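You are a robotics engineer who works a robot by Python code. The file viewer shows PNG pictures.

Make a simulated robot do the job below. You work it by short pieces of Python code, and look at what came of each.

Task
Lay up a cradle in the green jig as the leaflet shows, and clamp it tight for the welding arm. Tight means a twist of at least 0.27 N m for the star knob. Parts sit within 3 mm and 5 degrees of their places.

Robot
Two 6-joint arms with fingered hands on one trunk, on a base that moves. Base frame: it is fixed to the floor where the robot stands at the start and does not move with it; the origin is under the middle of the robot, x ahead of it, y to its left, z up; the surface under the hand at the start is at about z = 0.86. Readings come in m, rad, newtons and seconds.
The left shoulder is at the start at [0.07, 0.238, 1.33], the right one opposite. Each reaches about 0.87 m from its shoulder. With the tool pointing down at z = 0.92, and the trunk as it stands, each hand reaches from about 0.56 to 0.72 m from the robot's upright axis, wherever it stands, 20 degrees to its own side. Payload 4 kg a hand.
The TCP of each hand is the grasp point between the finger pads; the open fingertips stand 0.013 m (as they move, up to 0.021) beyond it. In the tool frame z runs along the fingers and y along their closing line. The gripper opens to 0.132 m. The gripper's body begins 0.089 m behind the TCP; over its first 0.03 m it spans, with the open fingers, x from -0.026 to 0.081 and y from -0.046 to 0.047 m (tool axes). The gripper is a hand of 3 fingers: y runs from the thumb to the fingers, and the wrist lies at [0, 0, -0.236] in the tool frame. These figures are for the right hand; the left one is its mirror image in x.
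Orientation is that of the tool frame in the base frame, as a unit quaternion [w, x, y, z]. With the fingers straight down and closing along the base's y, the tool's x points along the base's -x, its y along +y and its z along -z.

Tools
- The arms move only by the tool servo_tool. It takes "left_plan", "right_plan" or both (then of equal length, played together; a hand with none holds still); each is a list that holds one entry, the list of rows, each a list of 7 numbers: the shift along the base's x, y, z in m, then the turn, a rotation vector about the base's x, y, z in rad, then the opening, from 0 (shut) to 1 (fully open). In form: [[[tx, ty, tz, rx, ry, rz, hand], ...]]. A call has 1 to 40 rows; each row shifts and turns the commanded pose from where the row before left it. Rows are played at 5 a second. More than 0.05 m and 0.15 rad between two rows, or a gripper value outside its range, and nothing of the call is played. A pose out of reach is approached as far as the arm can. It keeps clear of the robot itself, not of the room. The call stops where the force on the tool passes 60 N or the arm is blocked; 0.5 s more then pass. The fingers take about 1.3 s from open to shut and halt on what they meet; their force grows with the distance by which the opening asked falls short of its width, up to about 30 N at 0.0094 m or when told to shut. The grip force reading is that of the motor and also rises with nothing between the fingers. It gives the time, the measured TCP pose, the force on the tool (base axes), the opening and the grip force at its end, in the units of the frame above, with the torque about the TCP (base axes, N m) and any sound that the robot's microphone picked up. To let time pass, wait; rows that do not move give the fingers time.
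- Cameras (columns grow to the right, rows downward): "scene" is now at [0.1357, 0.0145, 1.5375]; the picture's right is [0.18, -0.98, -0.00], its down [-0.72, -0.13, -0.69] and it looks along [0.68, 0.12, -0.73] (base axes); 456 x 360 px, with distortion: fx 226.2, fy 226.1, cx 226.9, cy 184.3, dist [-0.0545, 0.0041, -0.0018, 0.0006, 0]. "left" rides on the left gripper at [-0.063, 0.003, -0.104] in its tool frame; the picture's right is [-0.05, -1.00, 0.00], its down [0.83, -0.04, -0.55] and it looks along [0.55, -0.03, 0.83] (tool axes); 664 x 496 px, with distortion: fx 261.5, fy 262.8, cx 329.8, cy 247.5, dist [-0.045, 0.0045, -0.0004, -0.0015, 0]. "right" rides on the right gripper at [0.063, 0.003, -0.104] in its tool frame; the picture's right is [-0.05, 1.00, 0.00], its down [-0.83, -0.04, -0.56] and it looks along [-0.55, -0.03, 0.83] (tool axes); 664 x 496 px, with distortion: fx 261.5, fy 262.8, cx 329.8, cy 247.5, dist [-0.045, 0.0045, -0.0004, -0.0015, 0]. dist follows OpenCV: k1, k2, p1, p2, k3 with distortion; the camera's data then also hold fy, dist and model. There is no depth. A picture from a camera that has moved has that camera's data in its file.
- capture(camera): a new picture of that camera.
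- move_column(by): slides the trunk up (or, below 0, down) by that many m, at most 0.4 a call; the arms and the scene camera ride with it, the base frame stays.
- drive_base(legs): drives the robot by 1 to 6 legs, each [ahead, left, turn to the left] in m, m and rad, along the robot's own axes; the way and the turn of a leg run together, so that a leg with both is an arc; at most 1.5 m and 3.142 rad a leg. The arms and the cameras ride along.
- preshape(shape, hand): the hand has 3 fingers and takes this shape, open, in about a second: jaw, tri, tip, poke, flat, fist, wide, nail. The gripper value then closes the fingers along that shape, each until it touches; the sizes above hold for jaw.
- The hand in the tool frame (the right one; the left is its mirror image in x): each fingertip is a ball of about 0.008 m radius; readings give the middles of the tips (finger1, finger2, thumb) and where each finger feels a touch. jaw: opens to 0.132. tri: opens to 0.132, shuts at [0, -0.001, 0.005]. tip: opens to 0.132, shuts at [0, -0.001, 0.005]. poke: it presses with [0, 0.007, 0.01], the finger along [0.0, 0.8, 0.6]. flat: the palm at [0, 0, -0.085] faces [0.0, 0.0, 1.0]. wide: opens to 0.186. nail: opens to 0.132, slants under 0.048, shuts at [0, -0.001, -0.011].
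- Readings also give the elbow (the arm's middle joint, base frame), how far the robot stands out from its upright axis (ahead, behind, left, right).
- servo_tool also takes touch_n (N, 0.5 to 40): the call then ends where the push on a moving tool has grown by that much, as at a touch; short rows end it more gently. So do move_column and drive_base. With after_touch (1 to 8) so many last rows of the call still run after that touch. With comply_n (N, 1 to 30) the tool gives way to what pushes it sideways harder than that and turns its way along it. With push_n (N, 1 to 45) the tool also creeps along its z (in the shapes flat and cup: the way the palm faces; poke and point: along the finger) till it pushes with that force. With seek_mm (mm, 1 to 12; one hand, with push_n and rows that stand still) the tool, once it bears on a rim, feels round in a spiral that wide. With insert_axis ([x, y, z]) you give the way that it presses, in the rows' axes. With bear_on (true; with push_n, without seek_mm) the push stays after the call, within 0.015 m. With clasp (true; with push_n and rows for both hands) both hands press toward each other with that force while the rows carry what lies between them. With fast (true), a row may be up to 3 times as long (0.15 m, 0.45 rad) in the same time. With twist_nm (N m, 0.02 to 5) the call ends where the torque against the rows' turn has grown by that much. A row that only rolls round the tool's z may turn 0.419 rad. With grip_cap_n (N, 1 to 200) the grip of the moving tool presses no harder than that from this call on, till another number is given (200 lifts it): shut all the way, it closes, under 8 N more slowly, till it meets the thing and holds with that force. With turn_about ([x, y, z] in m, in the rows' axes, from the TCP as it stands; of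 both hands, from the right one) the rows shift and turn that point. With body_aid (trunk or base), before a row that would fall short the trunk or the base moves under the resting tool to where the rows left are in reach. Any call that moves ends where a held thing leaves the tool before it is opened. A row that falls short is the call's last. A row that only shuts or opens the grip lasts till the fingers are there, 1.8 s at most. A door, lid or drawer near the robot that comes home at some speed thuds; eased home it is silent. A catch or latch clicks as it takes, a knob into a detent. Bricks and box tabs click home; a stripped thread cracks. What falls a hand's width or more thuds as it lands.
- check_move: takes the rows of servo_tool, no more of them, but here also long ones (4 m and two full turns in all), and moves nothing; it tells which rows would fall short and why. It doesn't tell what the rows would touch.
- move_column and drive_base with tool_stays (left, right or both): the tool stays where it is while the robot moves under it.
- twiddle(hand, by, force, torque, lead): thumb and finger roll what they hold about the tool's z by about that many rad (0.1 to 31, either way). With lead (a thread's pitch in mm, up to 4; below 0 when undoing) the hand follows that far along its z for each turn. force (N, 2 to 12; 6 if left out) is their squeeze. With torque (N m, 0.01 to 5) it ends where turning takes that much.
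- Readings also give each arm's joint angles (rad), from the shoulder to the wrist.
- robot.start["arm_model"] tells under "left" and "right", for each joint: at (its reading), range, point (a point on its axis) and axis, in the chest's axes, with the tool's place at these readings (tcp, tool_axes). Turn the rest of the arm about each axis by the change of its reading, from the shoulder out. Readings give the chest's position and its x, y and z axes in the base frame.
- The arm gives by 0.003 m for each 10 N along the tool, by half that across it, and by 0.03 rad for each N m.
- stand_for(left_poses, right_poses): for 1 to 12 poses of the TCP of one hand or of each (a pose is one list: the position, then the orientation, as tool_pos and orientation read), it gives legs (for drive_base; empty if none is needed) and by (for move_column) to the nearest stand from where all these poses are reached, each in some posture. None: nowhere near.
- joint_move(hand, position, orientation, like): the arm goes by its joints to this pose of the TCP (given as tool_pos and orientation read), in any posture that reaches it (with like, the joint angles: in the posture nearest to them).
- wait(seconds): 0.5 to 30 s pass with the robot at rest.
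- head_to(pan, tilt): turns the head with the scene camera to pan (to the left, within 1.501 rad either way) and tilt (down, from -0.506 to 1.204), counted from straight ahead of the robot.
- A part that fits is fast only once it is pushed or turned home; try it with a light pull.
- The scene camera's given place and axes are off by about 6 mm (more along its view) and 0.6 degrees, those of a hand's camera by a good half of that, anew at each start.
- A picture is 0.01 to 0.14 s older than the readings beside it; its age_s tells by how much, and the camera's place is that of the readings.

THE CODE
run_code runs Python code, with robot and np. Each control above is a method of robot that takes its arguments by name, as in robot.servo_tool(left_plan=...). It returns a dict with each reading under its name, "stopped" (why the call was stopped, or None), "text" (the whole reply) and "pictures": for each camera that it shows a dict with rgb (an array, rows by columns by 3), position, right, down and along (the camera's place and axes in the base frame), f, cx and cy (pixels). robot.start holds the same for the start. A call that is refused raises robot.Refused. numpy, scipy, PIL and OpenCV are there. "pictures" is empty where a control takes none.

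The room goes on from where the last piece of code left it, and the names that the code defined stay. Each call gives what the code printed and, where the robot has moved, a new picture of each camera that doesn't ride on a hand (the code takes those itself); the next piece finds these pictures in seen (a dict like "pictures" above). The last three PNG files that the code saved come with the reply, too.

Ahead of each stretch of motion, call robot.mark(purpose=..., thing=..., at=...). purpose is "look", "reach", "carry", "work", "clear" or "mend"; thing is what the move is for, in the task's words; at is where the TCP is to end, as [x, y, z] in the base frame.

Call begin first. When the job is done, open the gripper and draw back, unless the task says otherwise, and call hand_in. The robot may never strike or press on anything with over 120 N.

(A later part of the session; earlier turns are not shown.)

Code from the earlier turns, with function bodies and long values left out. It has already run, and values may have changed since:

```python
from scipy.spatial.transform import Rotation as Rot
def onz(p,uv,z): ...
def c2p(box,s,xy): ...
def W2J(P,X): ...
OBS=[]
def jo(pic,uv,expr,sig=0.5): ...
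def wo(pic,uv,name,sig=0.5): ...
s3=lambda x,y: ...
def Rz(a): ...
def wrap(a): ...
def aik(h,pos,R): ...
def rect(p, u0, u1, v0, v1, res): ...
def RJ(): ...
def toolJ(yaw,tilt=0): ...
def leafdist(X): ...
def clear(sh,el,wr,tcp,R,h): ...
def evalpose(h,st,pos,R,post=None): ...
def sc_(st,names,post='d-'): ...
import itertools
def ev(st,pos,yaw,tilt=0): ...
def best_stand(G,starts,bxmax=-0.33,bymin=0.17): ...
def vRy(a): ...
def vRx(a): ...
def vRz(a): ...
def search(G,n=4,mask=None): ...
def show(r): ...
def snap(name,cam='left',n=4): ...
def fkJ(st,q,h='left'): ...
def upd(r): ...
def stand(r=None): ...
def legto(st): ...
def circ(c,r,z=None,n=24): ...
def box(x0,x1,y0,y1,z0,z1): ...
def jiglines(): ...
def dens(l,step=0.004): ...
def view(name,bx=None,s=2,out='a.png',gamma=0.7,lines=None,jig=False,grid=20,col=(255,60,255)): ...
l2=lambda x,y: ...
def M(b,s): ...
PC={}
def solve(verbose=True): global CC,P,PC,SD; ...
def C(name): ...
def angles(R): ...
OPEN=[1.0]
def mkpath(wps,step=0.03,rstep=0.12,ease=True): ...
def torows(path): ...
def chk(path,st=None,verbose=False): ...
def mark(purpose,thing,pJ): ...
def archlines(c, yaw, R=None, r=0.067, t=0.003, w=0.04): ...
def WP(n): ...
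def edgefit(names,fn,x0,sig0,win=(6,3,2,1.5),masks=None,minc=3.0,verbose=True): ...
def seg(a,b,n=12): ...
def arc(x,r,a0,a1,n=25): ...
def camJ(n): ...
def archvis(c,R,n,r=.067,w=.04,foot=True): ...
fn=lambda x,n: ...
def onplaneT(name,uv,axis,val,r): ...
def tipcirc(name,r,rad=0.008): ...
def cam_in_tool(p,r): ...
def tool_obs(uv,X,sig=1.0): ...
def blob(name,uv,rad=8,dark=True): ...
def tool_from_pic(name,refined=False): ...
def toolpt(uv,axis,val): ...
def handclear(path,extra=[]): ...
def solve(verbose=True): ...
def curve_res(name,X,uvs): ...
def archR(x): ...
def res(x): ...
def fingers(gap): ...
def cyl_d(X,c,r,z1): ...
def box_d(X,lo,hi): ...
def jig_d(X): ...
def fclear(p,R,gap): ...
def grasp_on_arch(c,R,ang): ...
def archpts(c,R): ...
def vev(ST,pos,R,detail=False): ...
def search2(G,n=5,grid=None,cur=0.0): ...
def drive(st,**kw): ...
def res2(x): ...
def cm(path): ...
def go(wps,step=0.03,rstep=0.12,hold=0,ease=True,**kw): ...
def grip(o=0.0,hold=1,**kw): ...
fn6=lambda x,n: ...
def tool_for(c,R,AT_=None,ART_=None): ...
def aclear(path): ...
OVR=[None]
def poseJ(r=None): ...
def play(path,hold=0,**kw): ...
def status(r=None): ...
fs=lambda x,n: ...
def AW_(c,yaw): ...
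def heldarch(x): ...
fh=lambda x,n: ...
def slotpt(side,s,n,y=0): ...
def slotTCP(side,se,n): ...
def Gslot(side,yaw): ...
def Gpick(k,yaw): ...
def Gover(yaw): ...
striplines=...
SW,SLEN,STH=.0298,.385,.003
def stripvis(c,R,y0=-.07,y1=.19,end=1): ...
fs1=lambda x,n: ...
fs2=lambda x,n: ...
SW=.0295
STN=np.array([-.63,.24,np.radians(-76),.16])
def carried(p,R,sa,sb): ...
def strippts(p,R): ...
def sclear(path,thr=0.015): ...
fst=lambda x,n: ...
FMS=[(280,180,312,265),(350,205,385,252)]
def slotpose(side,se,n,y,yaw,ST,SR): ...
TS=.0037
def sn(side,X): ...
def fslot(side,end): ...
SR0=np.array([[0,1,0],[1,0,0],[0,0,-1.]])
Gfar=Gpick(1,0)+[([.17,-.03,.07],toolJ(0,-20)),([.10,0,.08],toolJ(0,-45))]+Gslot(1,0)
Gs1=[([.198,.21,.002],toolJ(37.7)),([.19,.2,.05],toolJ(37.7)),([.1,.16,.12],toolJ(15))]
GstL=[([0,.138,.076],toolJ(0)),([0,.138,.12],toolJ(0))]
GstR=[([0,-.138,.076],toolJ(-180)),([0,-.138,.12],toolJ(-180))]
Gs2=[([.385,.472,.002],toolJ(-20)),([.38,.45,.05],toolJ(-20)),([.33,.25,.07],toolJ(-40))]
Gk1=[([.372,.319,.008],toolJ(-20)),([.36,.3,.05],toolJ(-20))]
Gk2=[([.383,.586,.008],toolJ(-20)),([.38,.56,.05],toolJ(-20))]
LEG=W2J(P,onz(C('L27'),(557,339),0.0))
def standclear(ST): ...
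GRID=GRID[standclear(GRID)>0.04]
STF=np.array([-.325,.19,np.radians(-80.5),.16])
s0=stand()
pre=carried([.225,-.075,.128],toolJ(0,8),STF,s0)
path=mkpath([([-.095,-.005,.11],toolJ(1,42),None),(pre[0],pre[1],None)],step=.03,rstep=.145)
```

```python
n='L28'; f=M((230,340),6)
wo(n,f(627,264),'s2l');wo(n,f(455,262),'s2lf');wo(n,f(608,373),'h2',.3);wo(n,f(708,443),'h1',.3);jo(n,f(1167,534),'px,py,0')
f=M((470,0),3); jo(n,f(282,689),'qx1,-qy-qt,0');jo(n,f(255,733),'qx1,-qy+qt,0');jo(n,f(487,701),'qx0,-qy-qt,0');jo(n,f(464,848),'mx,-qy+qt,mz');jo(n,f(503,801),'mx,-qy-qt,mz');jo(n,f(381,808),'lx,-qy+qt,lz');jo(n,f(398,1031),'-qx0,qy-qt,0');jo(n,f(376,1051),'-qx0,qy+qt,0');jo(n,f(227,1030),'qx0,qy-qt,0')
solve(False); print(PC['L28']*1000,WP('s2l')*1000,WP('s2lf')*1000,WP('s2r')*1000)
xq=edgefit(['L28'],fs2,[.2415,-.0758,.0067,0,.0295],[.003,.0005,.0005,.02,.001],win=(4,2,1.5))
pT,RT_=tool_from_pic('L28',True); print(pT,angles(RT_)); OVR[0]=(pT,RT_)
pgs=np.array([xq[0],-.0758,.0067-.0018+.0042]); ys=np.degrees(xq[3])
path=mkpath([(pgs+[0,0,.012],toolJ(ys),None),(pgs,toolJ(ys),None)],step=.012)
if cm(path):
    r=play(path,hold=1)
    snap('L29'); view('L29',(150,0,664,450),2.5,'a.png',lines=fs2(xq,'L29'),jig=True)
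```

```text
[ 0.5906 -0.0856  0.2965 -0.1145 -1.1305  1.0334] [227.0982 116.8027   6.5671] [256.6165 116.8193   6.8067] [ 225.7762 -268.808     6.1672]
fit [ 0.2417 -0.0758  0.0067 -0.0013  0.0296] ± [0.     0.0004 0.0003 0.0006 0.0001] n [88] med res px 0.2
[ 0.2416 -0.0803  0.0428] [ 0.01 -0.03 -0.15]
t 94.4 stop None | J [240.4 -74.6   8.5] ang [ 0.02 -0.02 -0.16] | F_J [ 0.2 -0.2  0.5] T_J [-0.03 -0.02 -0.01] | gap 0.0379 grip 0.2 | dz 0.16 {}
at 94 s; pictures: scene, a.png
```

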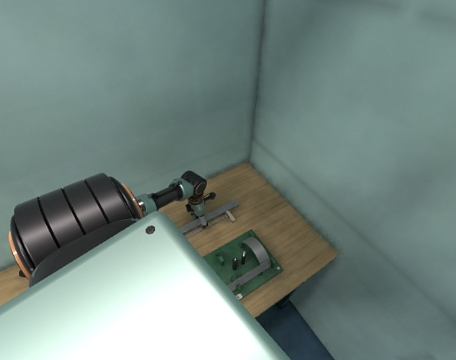

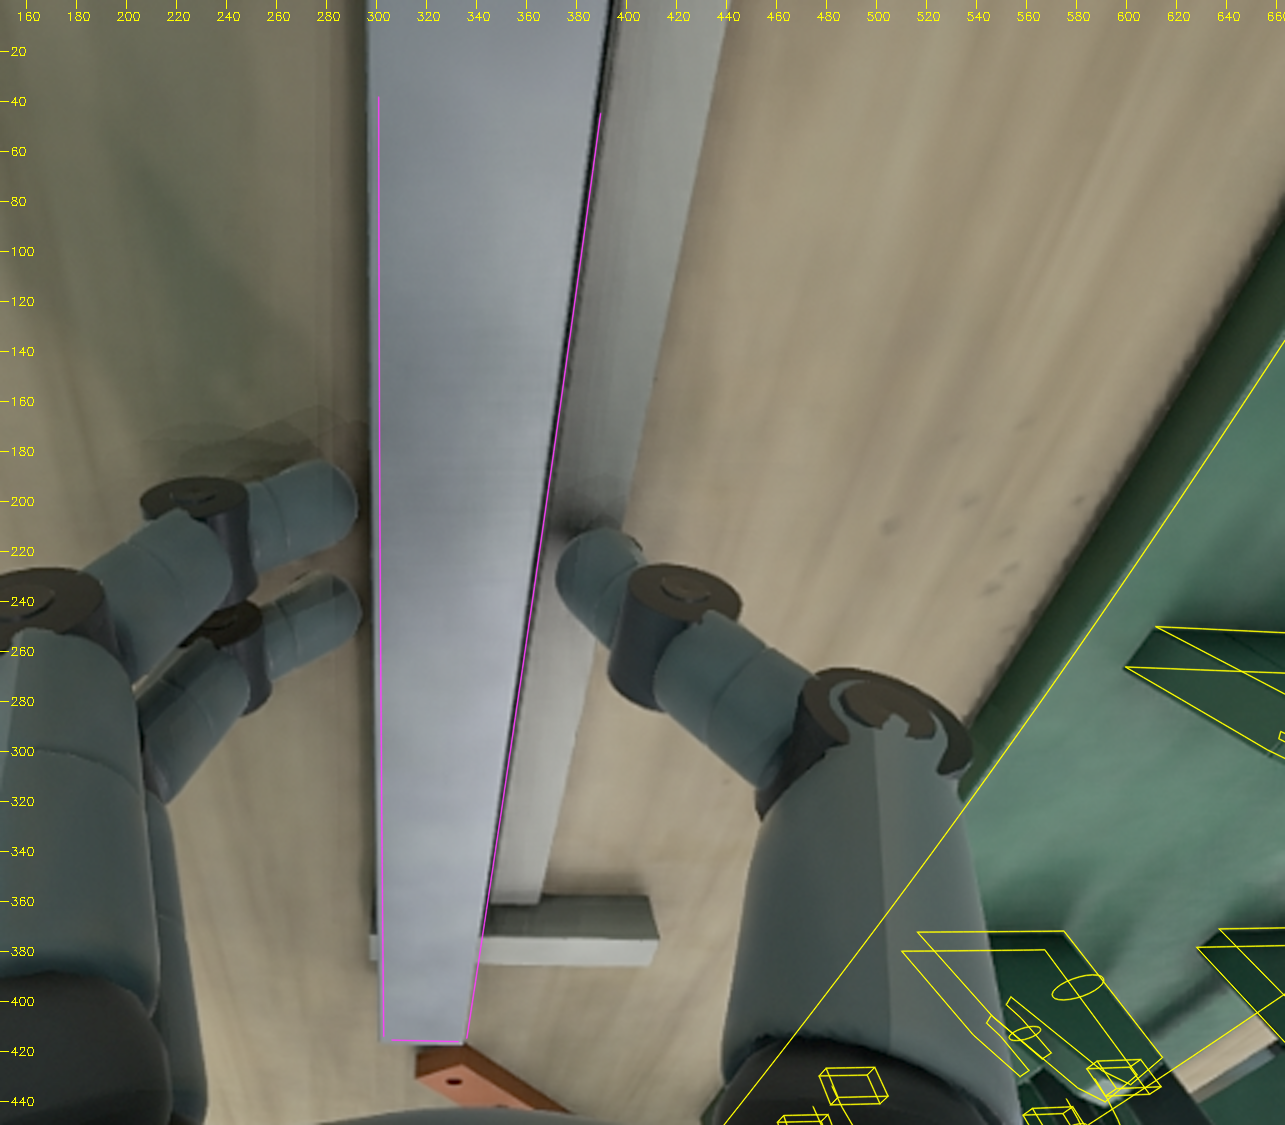

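```python
r=grip(0.0,hold=2,grip_cap_n=26)
snap('L30'); PC['L30']=np.zeros(6)
xt=edgefit(['L30'],fst,[0.0005,.0005,.0022,0,0],[.0005,.002,.002,.02,.02],win=(4,2,1.5),masks={'L30':FMS})
ST_=np.array([xt[0],xt[1],.0028]); SRT=Rot.from_rotvec([0,0,xt[3]]).as_matrix()@SR0
p,R=poseJ(); p1,R1=slotpose(1,.022,.006,0,0,ST_,SRT); print(p1,angles(R1))
path=mkpath([(p+[0,0,.012],R,0),(p+[-.01,.008,.04],toolJ(0,-5),0),([.165,-.025,.075],toolJ(0,-28),0),([.10,0,.082],toolJ(0,-50),0),(p1+[.012,0,.012],R1,0),(p1,R1,0)],step=.025,rstep=.11); chk(path); sclear(path)
if cm(path):
    mark("carry","far strip to the far slots",slotpose(1,0,0,0,0,ST_,SRT)[0])
    r=play(path,hold=3)
    snap('L31'); pT,RT_=tool_from_pic('L31')
    view('L31',(120,0,560,450),2.8,'a.png',lines=striplines(pT+RT_@ST_,RT_@SRT,w=SW),jig=True)
    view('L31',(120,0,560,450),2.8,'b.png',gamma=0.6)
```

```text
t 96.0 stop None | J [240.3 -75.    8.1] ang [ 0.02 -0.02 -0.16] | F_J [0.1 0.3 0.1] T_J [-0.   -0.05 -0.01] | gap 0.0271 grip 25.9 | dz 0.16 {'left_touch': [[-0.012, 0.0168, 0.004], [0.0119, 0.016, 0.0049], [-0.0001, -0.0135, 0.0037]]}
fit [ 0.0006  0.0007  0.0013  0.0013 -0.0011] ± [0.0005 0.     0.0003 0.0005 0.0018] n [95] med res px 0.16
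[ 0.0568 -0.0006  0.0598] [  0.08 -58.5    0.  ]
rows 13 min margin 0.317 at 12 min clearance 0.079 max dq 0.15
[240. -75.  18.] -0.02 {} {'table': 16.6}
[235. -71.  35.] -2.71 {} {}
[223. -62.  51.] -7.44 {} {}
[206. -52.  58.] -13.46 {} {}
[189. -41.  65.] -19.47 {} {}
[172. -30.  72.] -25.49 {} {}
[155. -21.  76.] -31.5 {} {}
[137. -14.  78.] -37.52 {} {}
[119.  -7.  80.] -43.53 {} {}
[101.  -1.  82.] -49.55 {} {}
[80. -0. 75.] -55.56 {} {}
[64. -1. 67.] -58.5 {'ostop': 13.6} {}
[57. -1. 60.] -58.5 {'saddle': 10.3, 'ostop': 12.5, 'arch': 6.3} {}
t 99.3 stop None | J [56.   1.  60.6] ang [  0.06 -58.43   0.48] | F_J [ 0.3  0.1 -3. ] T_J [ 0.02 -0.08  0.02] | gap 0.0271 grip 26.6 | dz 0.16 {'left_touch': [[-0.0116, 0.0163, 0.0049], [0.0127, 0.0159, 0.0052], [0.0, -0.0139, 0.0033]]}
at 99 s; pictures: scene, a.png, b.png
```

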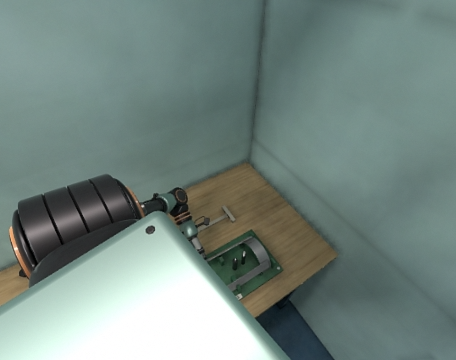

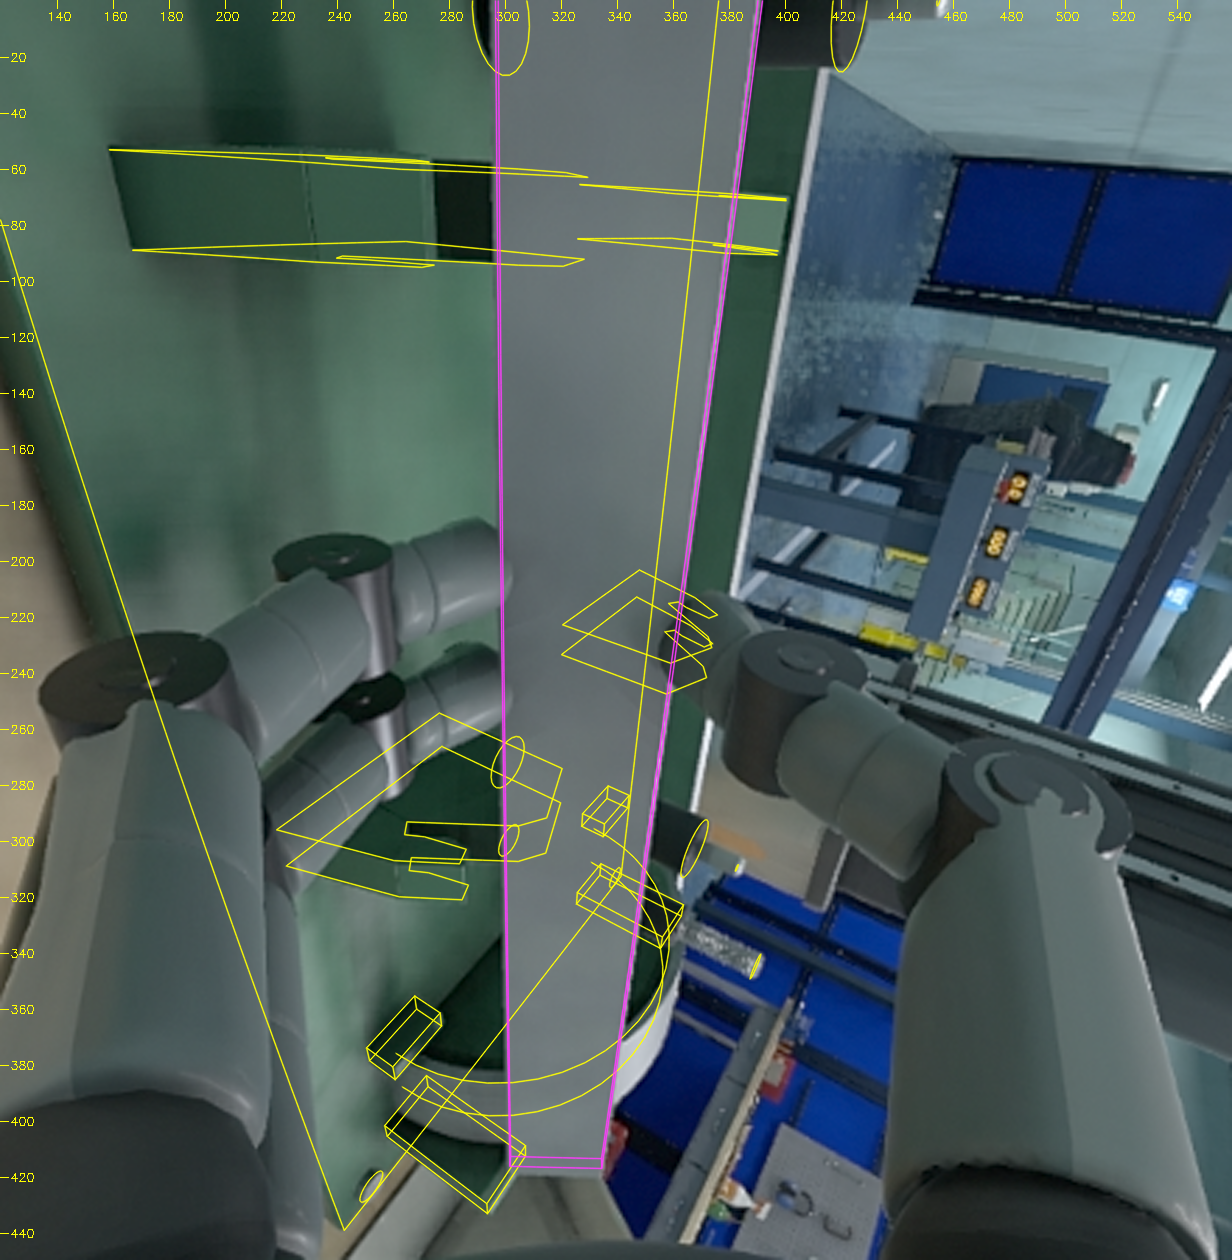

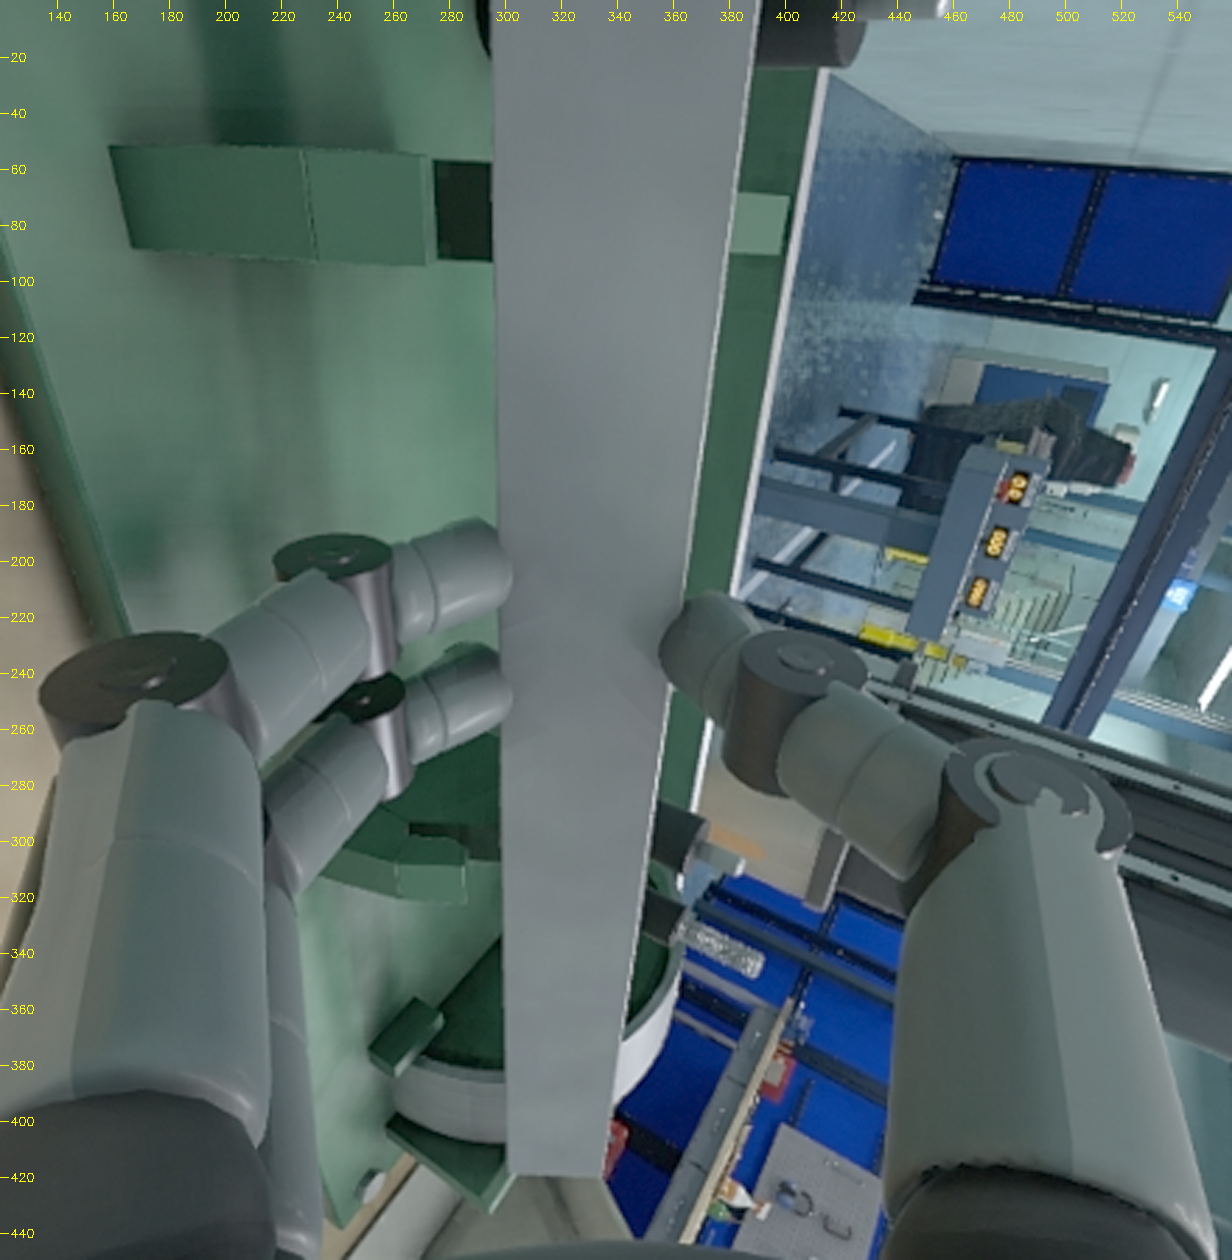

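```python
n='L31'; f=M((120,0),2.8)
jo(n,f(109,146),'qx1,-qy-qt,0');jo(n,f(132,247),'qx1,-qy+qt,0');jo(n,f(303,148),'lx,-qy-qt,lz');jo(n,f(316,260),'lx,-qy+qt,lz');jo(n,f(424,154),'mx,-qy-qt,mz');jo(n,f(425,265),'mx,-qy+qt,mz');jo(n,f(789,196),'-qx2,-qy-qt,qz2');jo(n,f(779,255),'-qx2,-qy+qt,qz2')
jo(n,f(466,904),'mx,qy+qt,mz',.7);jo(n,f(397,898),'lx,qy+qt,lz',.7);jo(n,f(414,997),'x0,i0,0',.7);jo(n,f(370,1050),'x1,i0,0',.7);jo(n,f(491,1211),'x1,o1,oh',.7);jo(n,f(372,1186),'bx,by,bz',.8);jo(n,f(760,967),'0,sy,sz',.8)
solve(False); print(PC['L31']*1000)
xt=edgefit(['L31'],fst,[0.0006,.0005,.002,.001,0],[.0004,.002,.002,.02,.03],win=(5,3,1.5),masks={'L31':FMS})
xt2=edgefit(['L31'],fst,[0.0006,.0005,.002,.001,0],[.01,.002,.002,.02,.03],win=(5,3,1.5),masks={'L31':FMS})
pT,RT_=tool_from_pic('L31',True); print(pT,angles(RT_))
ST_=np.array(xt[:3]); SRT=Rot.from_rotvec([0,xt[4],xt[3]]).as_matrix()@SR0
for y in (-.1925,-.06,.06,.1925): print('lower edge underside (s,n,y)',sn(1,pT+RT_@(ST_+SRT@[.015,y,-TS])))
pa,Ra=slotpose(1,.018,.0010,0,0,ST_,SRT); print(angles(Ra),pa)
```

```text
[-0.373   0.042   0.5935 -0.1311 -0.4474  0.2566]
fit [-0.0071  0.0008  0.0012  0.0002  0.0225] ± [0.0015 0.     0.0003 0.0005 0.0037] n [93] med res px 0.19
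fit [-0.0077  0.0008  0.0013  0.0002  0.024 ] ± [0.0015 0.     0.0003 0.0005 0.0036] n [93] med res px 0.19
[ 0.0574 -0.      0.0609] [  0.02 -58.4    0.52]
lower edge underside (s,n,y) [  22.3    2.6 -199.4]
lower edge underside (s,n,y) [ 22.4   6.7 -67. ]
lower edge underside (s,n,y) [22.4 10.5 52.9]
lower edge underside (s,n,y) [ 22.4  14.7 185.4]
[  0.01 -58.5   -1.29] [0.053  0.0071 0.0531]
at 99 s; pictures: none, as the robot has not moved
```

```python
n='L29'; f=M((150,0),2.5)
view('L30',(590,235,664,320),9,'c.png',gamma=0.55,grid=10,jig=True)
print('tool at grasp',tool_from_pic('L29')[0],tool_from_pic('L30')[0])
fst4=lambda x,n:fst([.0006,x[0],x[1],x[2],x[3]],n)
xt=edgefit(['L31'],fst4,[.0007,.0013,.001,.012],[.002,.002,.02,.03],win=(4,3,1.5),masks={'L31':FMS})
ST_=np.array([.0006,xt[0],max(xt[1],.002)]); SRT=Rot.from_rotvec([0,xt[3],xt[2]]).as_matrix()@SR0
for y in (-.1925,-.06,.06,.1925): print('lower edge underside (s,n,y)',sn(1,pT+RT_@(ST_+SRT@[.015,y,-TS])))
OVR[0]=(pT,RT_)
pa,Ra=slotpose(1,.019,.0012,0,0,ST_,SRT); pb,Rb=slotpose(1,-.002,.0006,0,0,ST_,SRT); print(angles(Ra))
path=mkpath([(pa,Ra,0),(pb,Rb,0)],step=.003,rstep=.01); chk(path)
if cm(path):
    r=play(path,touch_n=5)
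    snap('L32'); pT,RT_=tool_from_pic('L32')
    for y in (-.1925,-.06,.06,.1925): print('lower edge underside (s,n,y)',sn(1,pT+RT_@(ST_+SRT@[.015,y,-TS])))
    view('L32',(120,0,560,450),2.8,'b.png',gamma=0.6)
```

```text
tool at grasp [ 0.2424 -0.0747  0.0099] [ 0.2424 -0.075   0.0096]
fit [0.0008 0.0011 0.0013 0.0027] ± [0.0001 0.0003 0.0006 0.0025] n [85] med res px 0.2
lower edge underside (s,n,y) [  22.6    5.6 -191.9]
lower edge underside (s,n,y) [ 22.4   7.2 -59.4]
lower edge underside (s,n,y) [22.3  8.6 60.6]
lower edge underside (s,n,y) [ 22.2  10.2 193.1]
[  0.08 -58.5   -0.16]
rows 12 min margin 0.313 at 2 min clearance 0.078 max dq 0.02
t 102.0 stop None | J [61.5 -1.1 37.9] ang [  0.04 -58.44  -0.53] | F_J [-0.  -0.1  1.9] T_J [-0.02 -0.02  0.01] | gap 0.0271 grip 26.4 | dz 0.159 {'left_touch': [[-0.0122, 0.0161, 0.0042], [0.0124, 0.016, 0.0055], [0.0001, -0.0136, 0.0025]]}
lower edge underside (s,n,y) [  -0.3    0.6 -192. ]
lower edge underside (s,n,y) [ -0.5  -0.1 -59.5]
lower edge underside (s,n,y) [-0.7 -0.8 60.5]
lower edge underside (s,n,y) [ -0.9  -1.6 193. ]
at 102 s; pictures: scene, c.png, b.png
```

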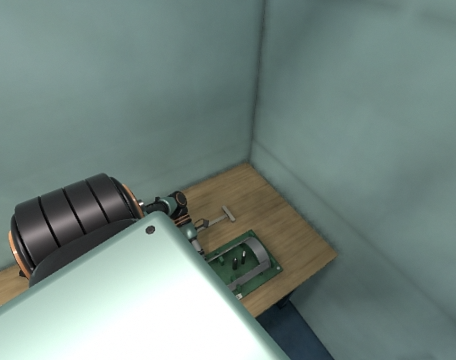

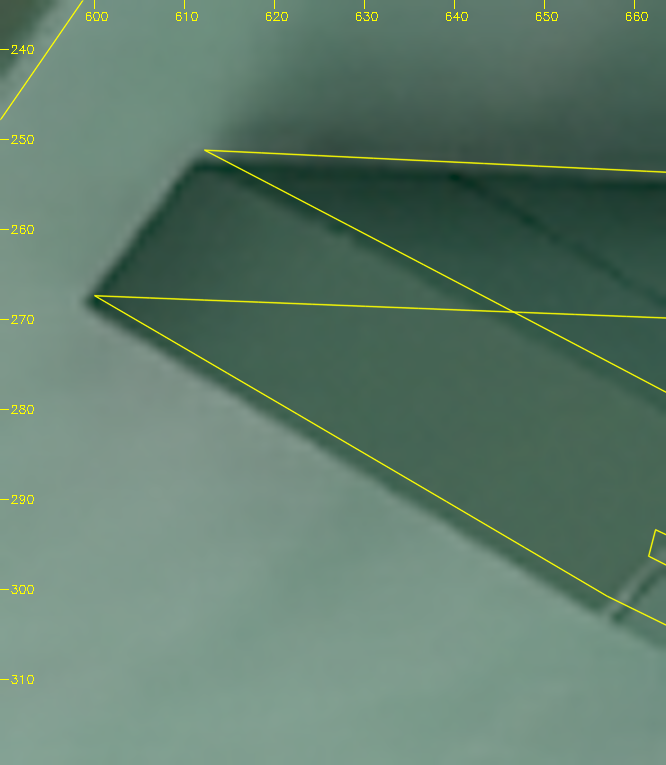

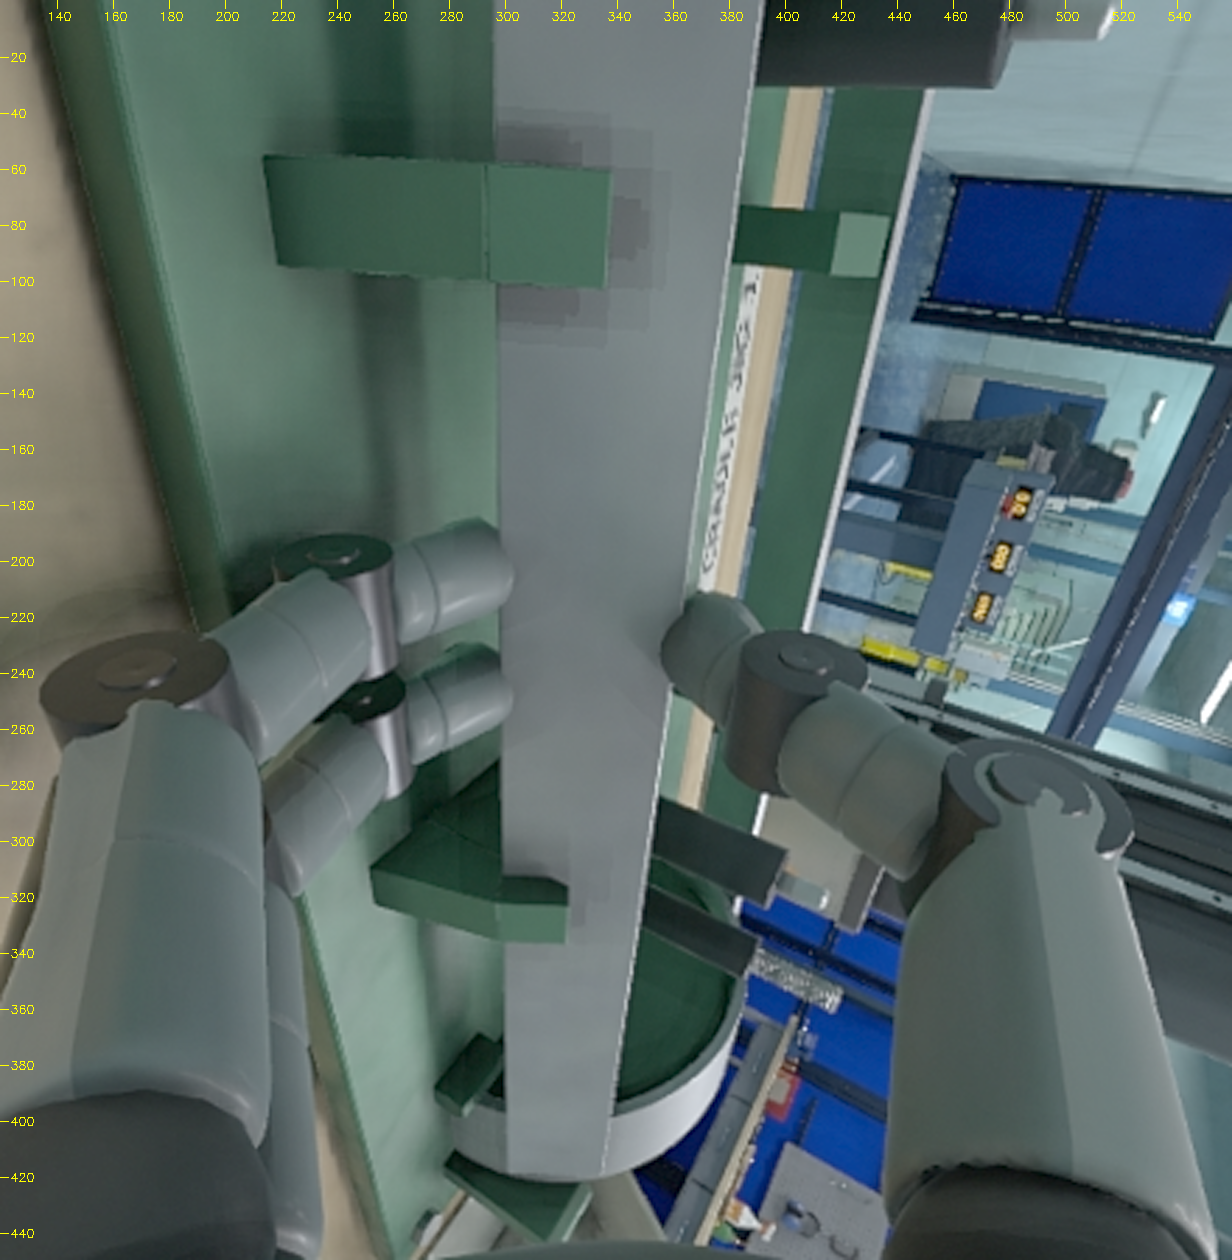

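```python
import inspect
status()
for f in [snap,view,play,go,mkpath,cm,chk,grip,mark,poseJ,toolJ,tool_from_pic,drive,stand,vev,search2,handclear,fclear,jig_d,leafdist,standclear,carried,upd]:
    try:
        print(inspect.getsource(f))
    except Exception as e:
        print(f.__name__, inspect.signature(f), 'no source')
print(OPEN, OVR)
print({k:round(float(v),4) for k,v in P.items()})
```

```text
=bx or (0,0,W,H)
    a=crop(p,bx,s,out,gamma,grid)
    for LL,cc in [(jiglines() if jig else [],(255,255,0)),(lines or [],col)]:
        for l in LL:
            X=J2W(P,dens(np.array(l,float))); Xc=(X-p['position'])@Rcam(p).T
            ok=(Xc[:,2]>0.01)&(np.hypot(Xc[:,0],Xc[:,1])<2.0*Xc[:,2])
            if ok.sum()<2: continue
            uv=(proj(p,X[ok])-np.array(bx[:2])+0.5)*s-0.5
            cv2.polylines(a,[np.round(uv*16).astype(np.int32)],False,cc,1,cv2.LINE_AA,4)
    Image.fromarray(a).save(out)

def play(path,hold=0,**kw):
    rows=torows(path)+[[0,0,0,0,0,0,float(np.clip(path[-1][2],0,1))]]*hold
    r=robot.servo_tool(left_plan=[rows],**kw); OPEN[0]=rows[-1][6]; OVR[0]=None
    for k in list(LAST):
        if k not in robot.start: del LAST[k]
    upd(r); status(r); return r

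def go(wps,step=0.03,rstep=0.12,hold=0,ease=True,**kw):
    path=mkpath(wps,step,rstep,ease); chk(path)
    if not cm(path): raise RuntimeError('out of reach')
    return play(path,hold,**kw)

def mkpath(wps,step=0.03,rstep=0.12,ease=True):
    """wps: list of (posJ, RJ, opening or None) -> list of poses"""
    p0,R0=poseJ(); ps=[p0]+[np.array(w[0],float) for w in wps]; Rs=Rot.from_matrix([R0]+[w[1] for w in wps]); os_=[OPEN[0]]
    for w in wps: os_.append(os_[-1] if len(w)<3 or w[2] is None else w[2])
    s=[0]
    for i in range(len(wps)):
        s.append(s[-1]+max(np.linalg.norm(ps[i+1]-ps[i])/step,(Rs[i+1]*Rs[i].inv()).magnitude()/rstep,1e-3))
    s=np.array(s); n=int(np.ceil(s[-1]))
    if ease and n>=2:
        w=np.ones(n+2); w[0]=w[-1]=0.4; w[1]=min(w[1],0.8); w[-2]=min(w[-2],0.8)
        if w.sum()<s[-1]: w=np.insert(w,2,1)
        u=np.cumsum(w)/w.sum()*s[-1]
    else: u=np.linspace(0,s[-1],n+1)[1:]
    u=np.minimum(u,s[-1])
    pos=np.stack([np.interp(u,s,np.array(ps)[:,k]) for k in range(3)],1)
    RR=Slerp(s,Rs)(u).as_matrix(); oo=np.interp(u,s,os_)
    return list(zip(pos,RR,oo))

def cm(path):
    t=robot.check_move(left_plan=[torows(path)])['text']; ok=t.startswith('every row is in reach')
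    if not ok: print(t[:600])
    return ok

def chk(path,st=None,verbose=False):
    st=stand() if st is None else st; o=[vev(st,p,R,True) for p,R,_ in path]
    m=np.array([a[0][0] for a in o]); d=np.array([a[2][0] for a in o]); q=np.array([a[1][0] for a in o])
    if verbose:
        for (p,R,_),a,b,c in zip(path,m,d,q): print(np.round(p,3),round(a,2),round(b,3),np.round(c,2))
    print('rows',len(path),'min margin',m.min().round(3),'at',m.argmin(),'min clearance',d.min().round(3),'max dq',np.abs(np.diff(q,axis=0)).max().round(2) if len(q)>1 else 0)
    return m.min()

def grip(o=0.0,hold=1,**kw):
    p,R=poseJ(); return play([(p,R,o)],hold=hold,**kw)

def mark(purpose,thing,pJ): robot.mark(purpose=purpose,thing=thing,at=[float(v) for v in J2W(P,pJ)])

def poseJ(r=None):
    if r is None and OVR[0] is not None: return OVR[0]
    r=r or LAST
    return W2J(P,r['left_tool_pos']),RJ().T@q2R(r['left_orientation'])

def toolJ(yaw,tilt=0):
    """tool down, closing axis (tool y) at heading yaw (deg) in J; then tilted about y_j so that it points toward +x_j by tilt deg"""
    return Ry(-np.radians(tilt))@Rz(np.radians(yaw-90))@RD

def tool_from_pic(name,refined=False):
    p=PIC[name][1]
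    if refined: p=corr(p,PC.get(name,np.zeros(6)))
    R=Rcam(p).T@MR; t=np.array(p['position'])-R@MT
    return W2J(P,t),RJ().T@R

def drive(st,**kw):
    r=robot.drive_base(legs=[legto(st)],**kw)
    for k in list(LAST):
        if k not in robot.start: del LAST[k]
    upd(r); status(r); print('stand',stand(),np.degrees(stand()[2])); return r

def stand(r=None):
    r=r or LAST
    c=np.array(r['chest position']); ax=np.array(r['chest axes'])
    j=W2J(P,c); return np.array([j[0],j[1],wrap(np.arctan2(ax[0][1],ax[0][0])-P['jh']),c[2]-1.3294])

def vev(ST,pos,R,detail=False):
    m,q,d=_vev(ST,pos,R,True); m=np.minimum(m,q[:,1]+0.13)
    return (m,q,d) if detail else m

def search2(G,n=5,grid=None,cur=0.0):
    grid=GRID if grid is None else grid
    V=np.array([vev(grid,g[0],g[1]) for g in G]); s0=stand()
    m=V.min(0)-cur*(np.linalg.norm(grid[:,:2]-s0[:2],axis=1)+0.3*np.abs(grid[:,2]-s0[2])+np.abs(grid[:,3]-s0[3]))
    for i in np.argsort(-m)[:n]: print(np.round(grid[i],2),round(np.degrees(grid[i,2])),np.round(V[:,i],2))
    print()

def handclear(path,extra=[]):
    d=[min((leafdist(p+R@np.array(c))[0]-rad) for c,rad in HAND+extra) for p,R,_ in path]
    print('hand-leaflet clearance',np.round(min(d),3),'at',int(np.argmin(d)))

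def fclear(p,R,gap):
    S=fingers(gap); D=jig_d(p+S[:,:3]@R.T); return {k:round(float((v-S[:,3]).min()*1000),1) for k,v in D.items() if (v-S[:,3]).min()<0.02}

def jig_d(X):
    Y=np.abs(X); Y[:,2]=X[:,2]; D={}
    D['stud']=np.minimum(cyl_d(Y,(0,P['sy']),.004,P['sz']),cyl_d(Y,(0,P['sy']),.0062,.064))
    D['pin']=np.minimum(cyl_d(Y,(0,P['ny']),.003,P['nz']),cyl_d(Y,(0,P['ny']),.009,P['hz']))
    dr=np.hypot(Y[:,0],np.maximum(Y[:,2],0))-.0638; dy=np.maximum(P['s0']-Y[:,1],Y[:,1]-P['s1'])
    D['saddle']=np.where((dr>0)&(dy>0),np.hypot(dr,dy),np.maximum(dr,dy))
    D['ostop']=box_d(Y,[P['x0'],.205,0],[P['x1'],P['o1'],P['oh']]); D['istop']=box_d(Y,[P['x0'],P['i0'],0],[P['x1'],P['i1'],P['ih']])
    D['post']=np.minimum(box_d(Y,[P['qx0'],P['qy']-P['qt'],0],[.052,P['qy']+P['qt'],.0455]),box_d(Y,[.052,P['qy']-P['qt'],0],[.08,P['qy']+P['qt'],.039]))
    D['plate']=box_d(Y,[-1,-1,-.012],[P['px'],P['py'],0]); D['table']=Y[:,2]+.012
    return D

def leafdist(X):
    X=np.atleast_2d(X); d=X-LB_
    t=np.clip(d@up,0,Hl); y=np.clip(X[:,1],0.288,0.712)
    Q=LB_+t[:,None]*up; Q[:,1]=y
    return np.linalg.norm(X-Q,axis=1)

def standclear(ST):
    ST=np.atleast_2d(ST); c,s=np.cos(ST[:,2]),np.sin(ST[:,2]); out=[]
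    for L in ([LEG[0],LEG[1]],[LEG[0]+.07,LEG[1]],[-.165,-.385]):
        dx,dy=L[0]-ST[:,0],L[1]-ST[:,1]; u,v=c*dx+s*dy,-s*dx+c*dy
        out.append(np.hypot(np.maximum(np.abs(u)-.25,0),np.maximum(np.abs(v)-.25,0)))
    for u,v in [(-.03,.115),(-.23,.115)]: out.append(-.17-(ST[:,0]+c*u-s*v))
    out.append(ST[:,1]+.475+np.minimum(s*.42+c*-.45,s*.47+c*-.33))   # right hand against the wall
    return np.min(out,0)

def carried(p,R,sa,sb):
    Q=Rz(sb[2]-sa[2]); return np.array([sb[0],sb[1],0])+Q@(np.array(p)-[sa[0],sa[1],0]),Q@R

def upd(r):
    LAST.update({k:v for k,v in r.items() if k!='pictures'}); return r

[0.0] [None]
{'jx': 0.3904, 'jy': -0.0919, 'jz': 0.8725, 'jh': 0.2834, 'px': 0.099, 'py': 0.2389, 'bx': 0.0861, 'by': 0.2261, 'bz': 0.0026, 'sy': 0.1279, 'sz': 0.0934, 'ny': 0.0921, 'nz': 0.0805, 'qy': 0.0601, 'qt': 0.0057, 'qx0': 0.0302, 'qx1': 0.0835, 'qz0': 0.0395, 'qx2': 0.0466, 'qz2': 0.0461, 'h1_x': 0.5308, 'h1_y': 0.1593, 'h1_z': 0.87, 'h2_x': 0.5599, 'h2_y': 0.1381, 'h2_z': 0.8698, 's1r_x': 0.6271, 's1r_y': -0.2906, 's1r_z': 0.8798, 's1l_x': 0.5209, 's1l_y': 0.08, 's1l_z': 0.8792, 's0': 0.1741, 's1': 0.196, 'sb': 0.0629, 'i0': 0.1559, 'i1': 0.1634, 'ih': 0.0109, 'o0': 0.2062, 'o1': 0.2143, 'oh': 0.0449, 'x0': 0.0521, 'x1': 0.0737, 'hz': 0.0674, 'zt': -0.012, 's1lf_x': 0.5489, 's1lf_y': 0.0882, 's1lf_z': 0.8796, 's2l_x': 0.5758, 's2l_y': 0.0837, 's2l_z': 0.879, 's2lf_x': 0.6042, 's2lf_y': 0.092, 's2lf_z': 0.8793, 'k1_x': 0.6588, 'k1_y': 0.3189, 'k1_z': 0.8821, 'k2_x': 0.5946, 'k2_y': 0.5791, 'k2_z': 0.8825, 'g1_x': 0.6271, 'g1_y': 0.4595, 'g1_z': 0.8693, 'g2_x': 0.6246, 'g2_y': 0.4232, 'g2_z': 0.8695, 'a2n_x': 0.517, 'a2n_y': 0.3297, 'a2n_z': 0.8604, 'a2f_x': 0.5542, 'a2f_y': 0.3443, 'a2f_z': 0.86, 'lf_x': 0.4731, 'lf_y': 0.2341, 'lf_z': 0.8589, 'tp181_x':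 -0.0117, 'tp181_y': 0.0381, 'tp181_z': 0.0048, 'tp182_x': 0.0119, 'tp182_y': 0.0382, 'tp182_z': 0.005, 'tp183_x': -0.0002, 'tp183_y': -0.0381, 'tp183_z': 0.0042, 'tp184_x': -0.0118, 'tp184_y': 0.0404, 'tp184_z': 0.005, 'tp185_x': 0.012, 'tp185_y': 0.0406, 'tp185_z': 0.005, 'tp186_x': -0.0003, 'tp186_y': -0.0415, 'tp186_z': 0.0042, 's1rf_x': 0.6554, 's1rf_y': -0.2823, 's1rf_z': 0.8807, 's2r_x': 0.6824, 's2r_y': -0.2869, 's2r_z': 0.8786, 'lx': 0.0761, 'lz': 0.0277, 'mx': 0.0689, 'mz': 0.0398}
at 102 s; pictures: none, as the robot has not moved
```

```python
status()
snap('L33'); view('L33',None,2,'/tmp/a.png',0.8,jig=True)
```

```text
t 102.0 stop None | J [61.5 -1.1 37.9] ang [  0.04 -58.44  -0.53] | F_J [-0.  -0.1  1.9] T_J [-0.02 -0.02  0.01] | gap 0.0271 grip 26.4 | dz 0.159 {'left_touch': [[-0.0122, 0.0161, 0.0042], [0.0124, 0.016, 0.0055], [0.0001, -0.0136, 0.0025]]}
at 102 s; pictures: a.png
```

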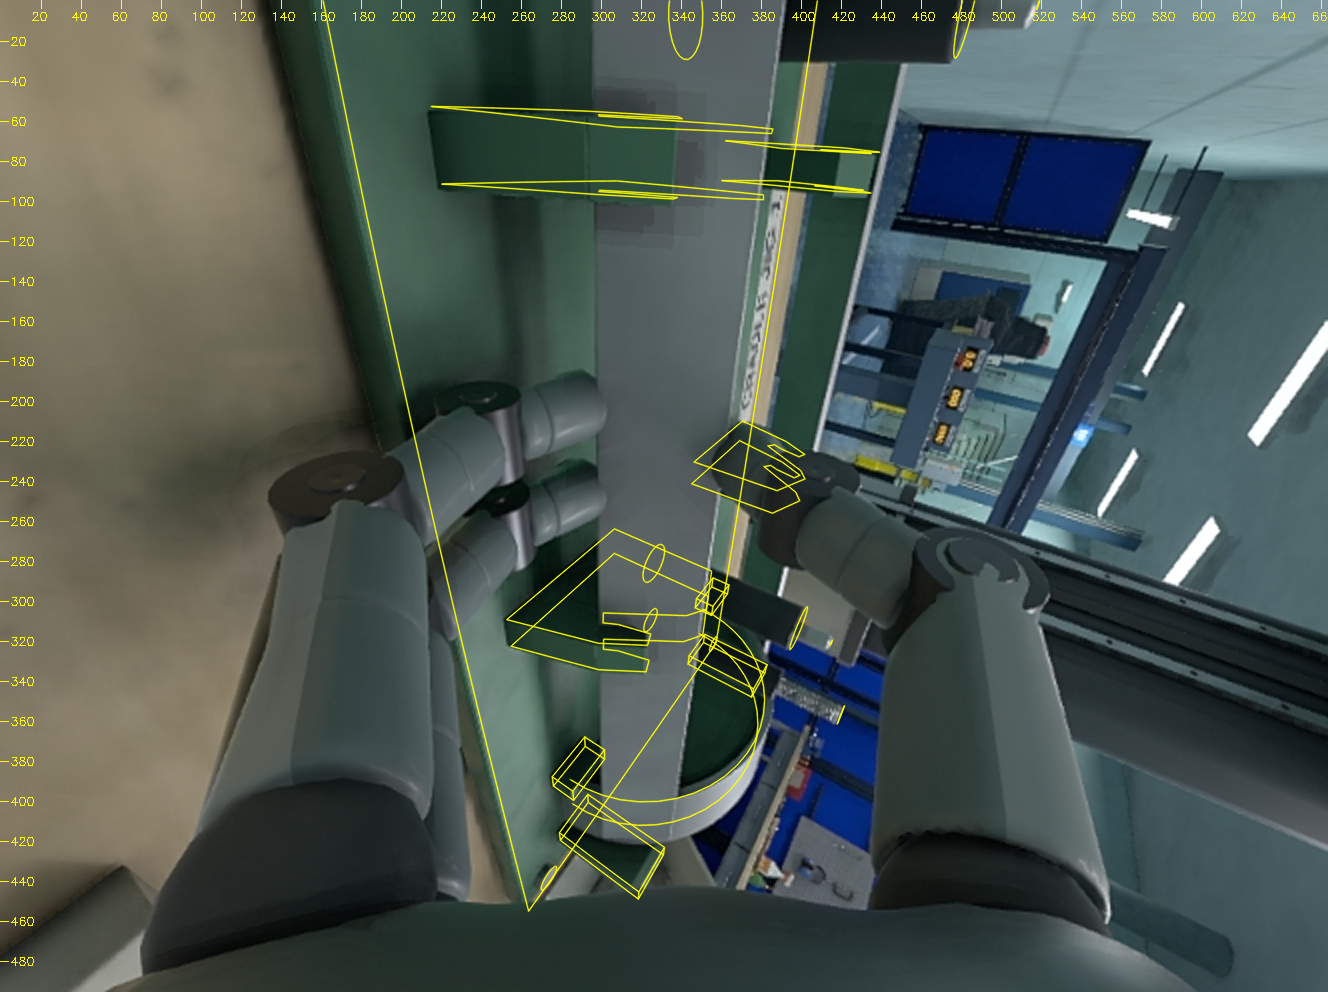

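```python
print(SW,SLEN,TS)
view('L33',(260,360,380,450),10,'/tmp/a.png',0.7)
view('L26',(260,360,400,450),9,'/tmp/b.png',0.7)
print([ (o[0],o[4]) for o in OBS if o[0] in ('L26','L32','L25','L31')])
print(PC.keys())
```

```text
0.0295 0.385 0.0037
[('L25', '-qx1,-qy-qt,0'), ('L25', '-qx1,-qy+qt,0'), ('L25', '-qx1,qy-qt,0'), ('L25', '-qx1,qy+qt,0'), ('L25', 'qx0,-qy-qt,qz0'), ('L25', 'qx0,-qy+qt,qz0'), ('L25', '0,ny,nz'), ('L25', '0,sy,sz'), ('L25', '-bx,by,bz'), ('L25', '-x1,i0,0'), ('L25', '-x0,i0,0'), ('L25', '-x1,o1,oh'), ('L25', '-0.076,-qy-qt,0.0272'), ('L25', '-0.076,-qy+qt,0.0272'), ('L26', '-qx1,-qy-qt,0'), ('L26', '-qx1,-qy+qt,0'), ('L26', '-qx1,qy-qt,0'), ('L26', '-qx1,qy+qt,0'), ('L26', 'qx0,-qy-qt,qz0'), ('L26', 'qx0,-qy+qt,qz0'), ('L26', 'qx2,-qy-qt,qz2'), ('L26', 'qx2,-qy+qt,qz2'), ('L26', '-lx,-qy-qt,lz'), ('L26', '-lx,-qy+qt,lz'), ('L26', '-mx,-qy-qt,mz'), ('L26', '-mx,-qy+qt,mz'), ('L26', '-mx,qy-qt,mz'), ('L26', '-mx,qy+qt,mz'), ('L26', '-lx,qy-qt,lz'), ('L26', '-lx,qy+qt,lz'), ('L26', '-x1,i0,0'), ('L26', '-x0,i0,0'), ('L26', '-x1,o1,oh'), ('L31', 'qx1,-qy-qt,0'), ('L31', 'qx1,-qy+qt,0'), ('L31', 'lx,-qy-qt,lz'), ('L31', 'lx,-qy+qt,lz'), ('L31', 'mx,-qy-qt,mz'), ('L31', 'mx,-qy+qt,mz'), ('L31', '-qx2,-qy-qt,qz2'), ('L31', '-qx2,-qy+qt,qz2'), ('L31', 'mx,qy+qt,mz'), ('L31', 'lx,qy+qt,lz'), ('L31', 'x0,i0,0'), ('L31', 'x1,i0,0'), ('L31', 'x1,o1,oh'), ('L31', 'bx,by,bz'), ('L31', '0,sy,sz')]
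dict_keys(['S0', 'L0', 'R0', 'S3', 'L1', 'S4', 'L2', 'L3', 'L4', 'L5', 'T', 'L7b', 'L8', 'L11', 'L12', 'L14', 'L15', 'L17', 'L19', 'L20', 'L21', 'L25', 'L26', 'L28', 'L31'])
at 102 s; pictures: a.png, b.png
```

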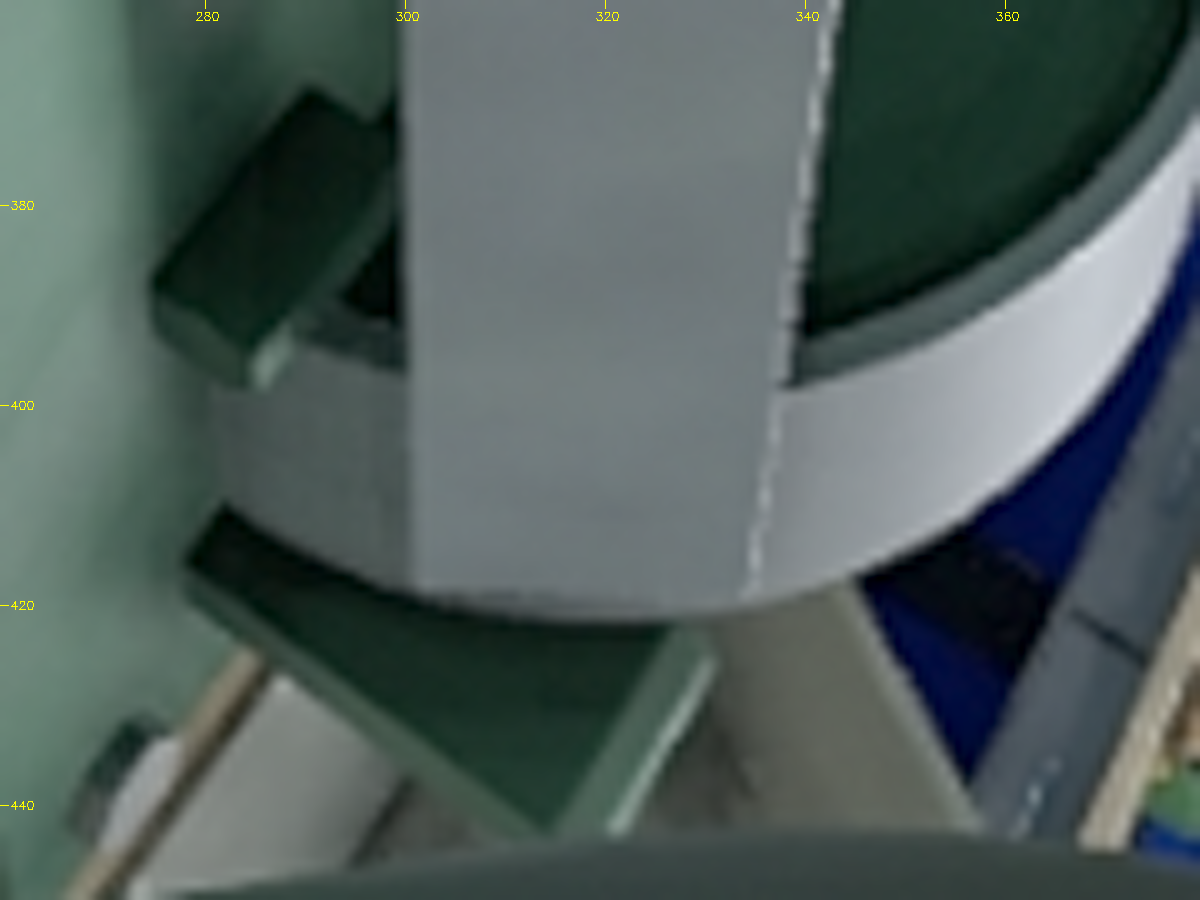

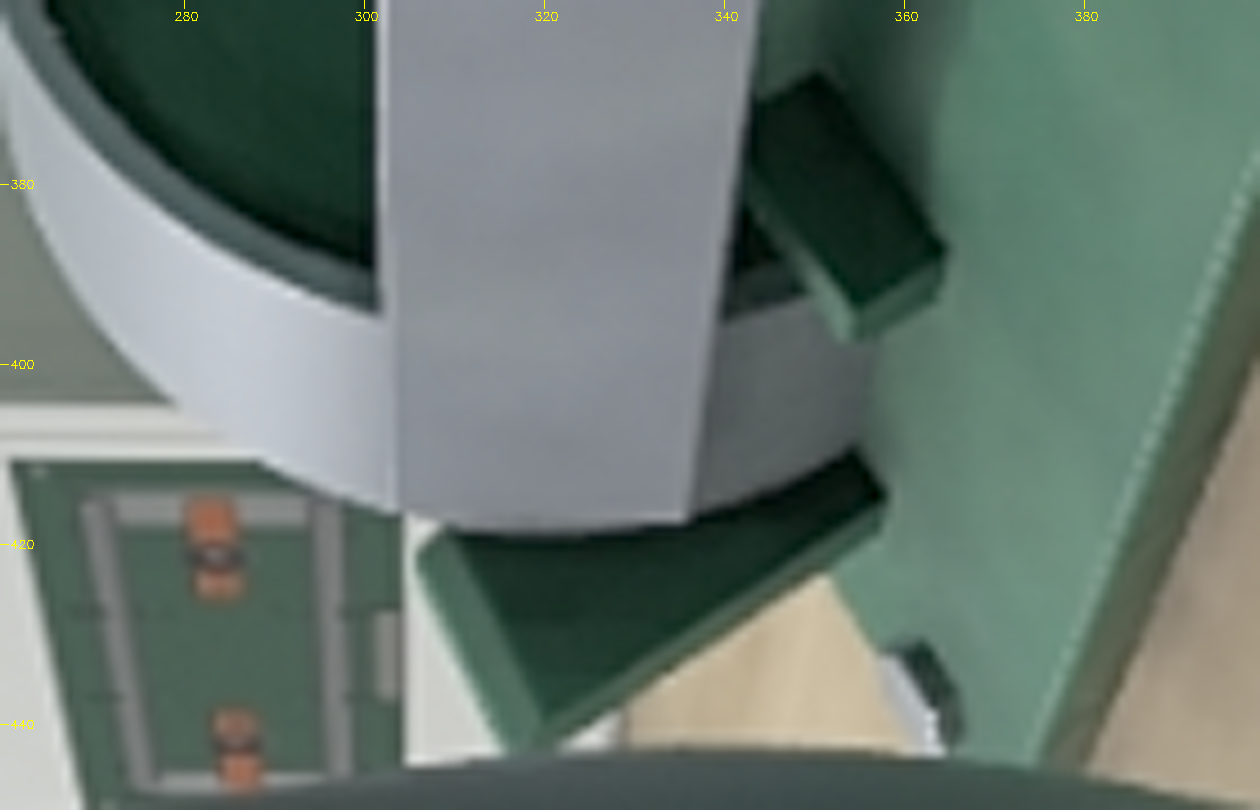

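```python
view('L33',(205,40,355,115),8,'/tmp/a.png',0.6)
view('L33',(245,270,435,370),7,'/tmp/b.png',0.6)
```

```text
at 102 s; pictures: a.png, b.png
```

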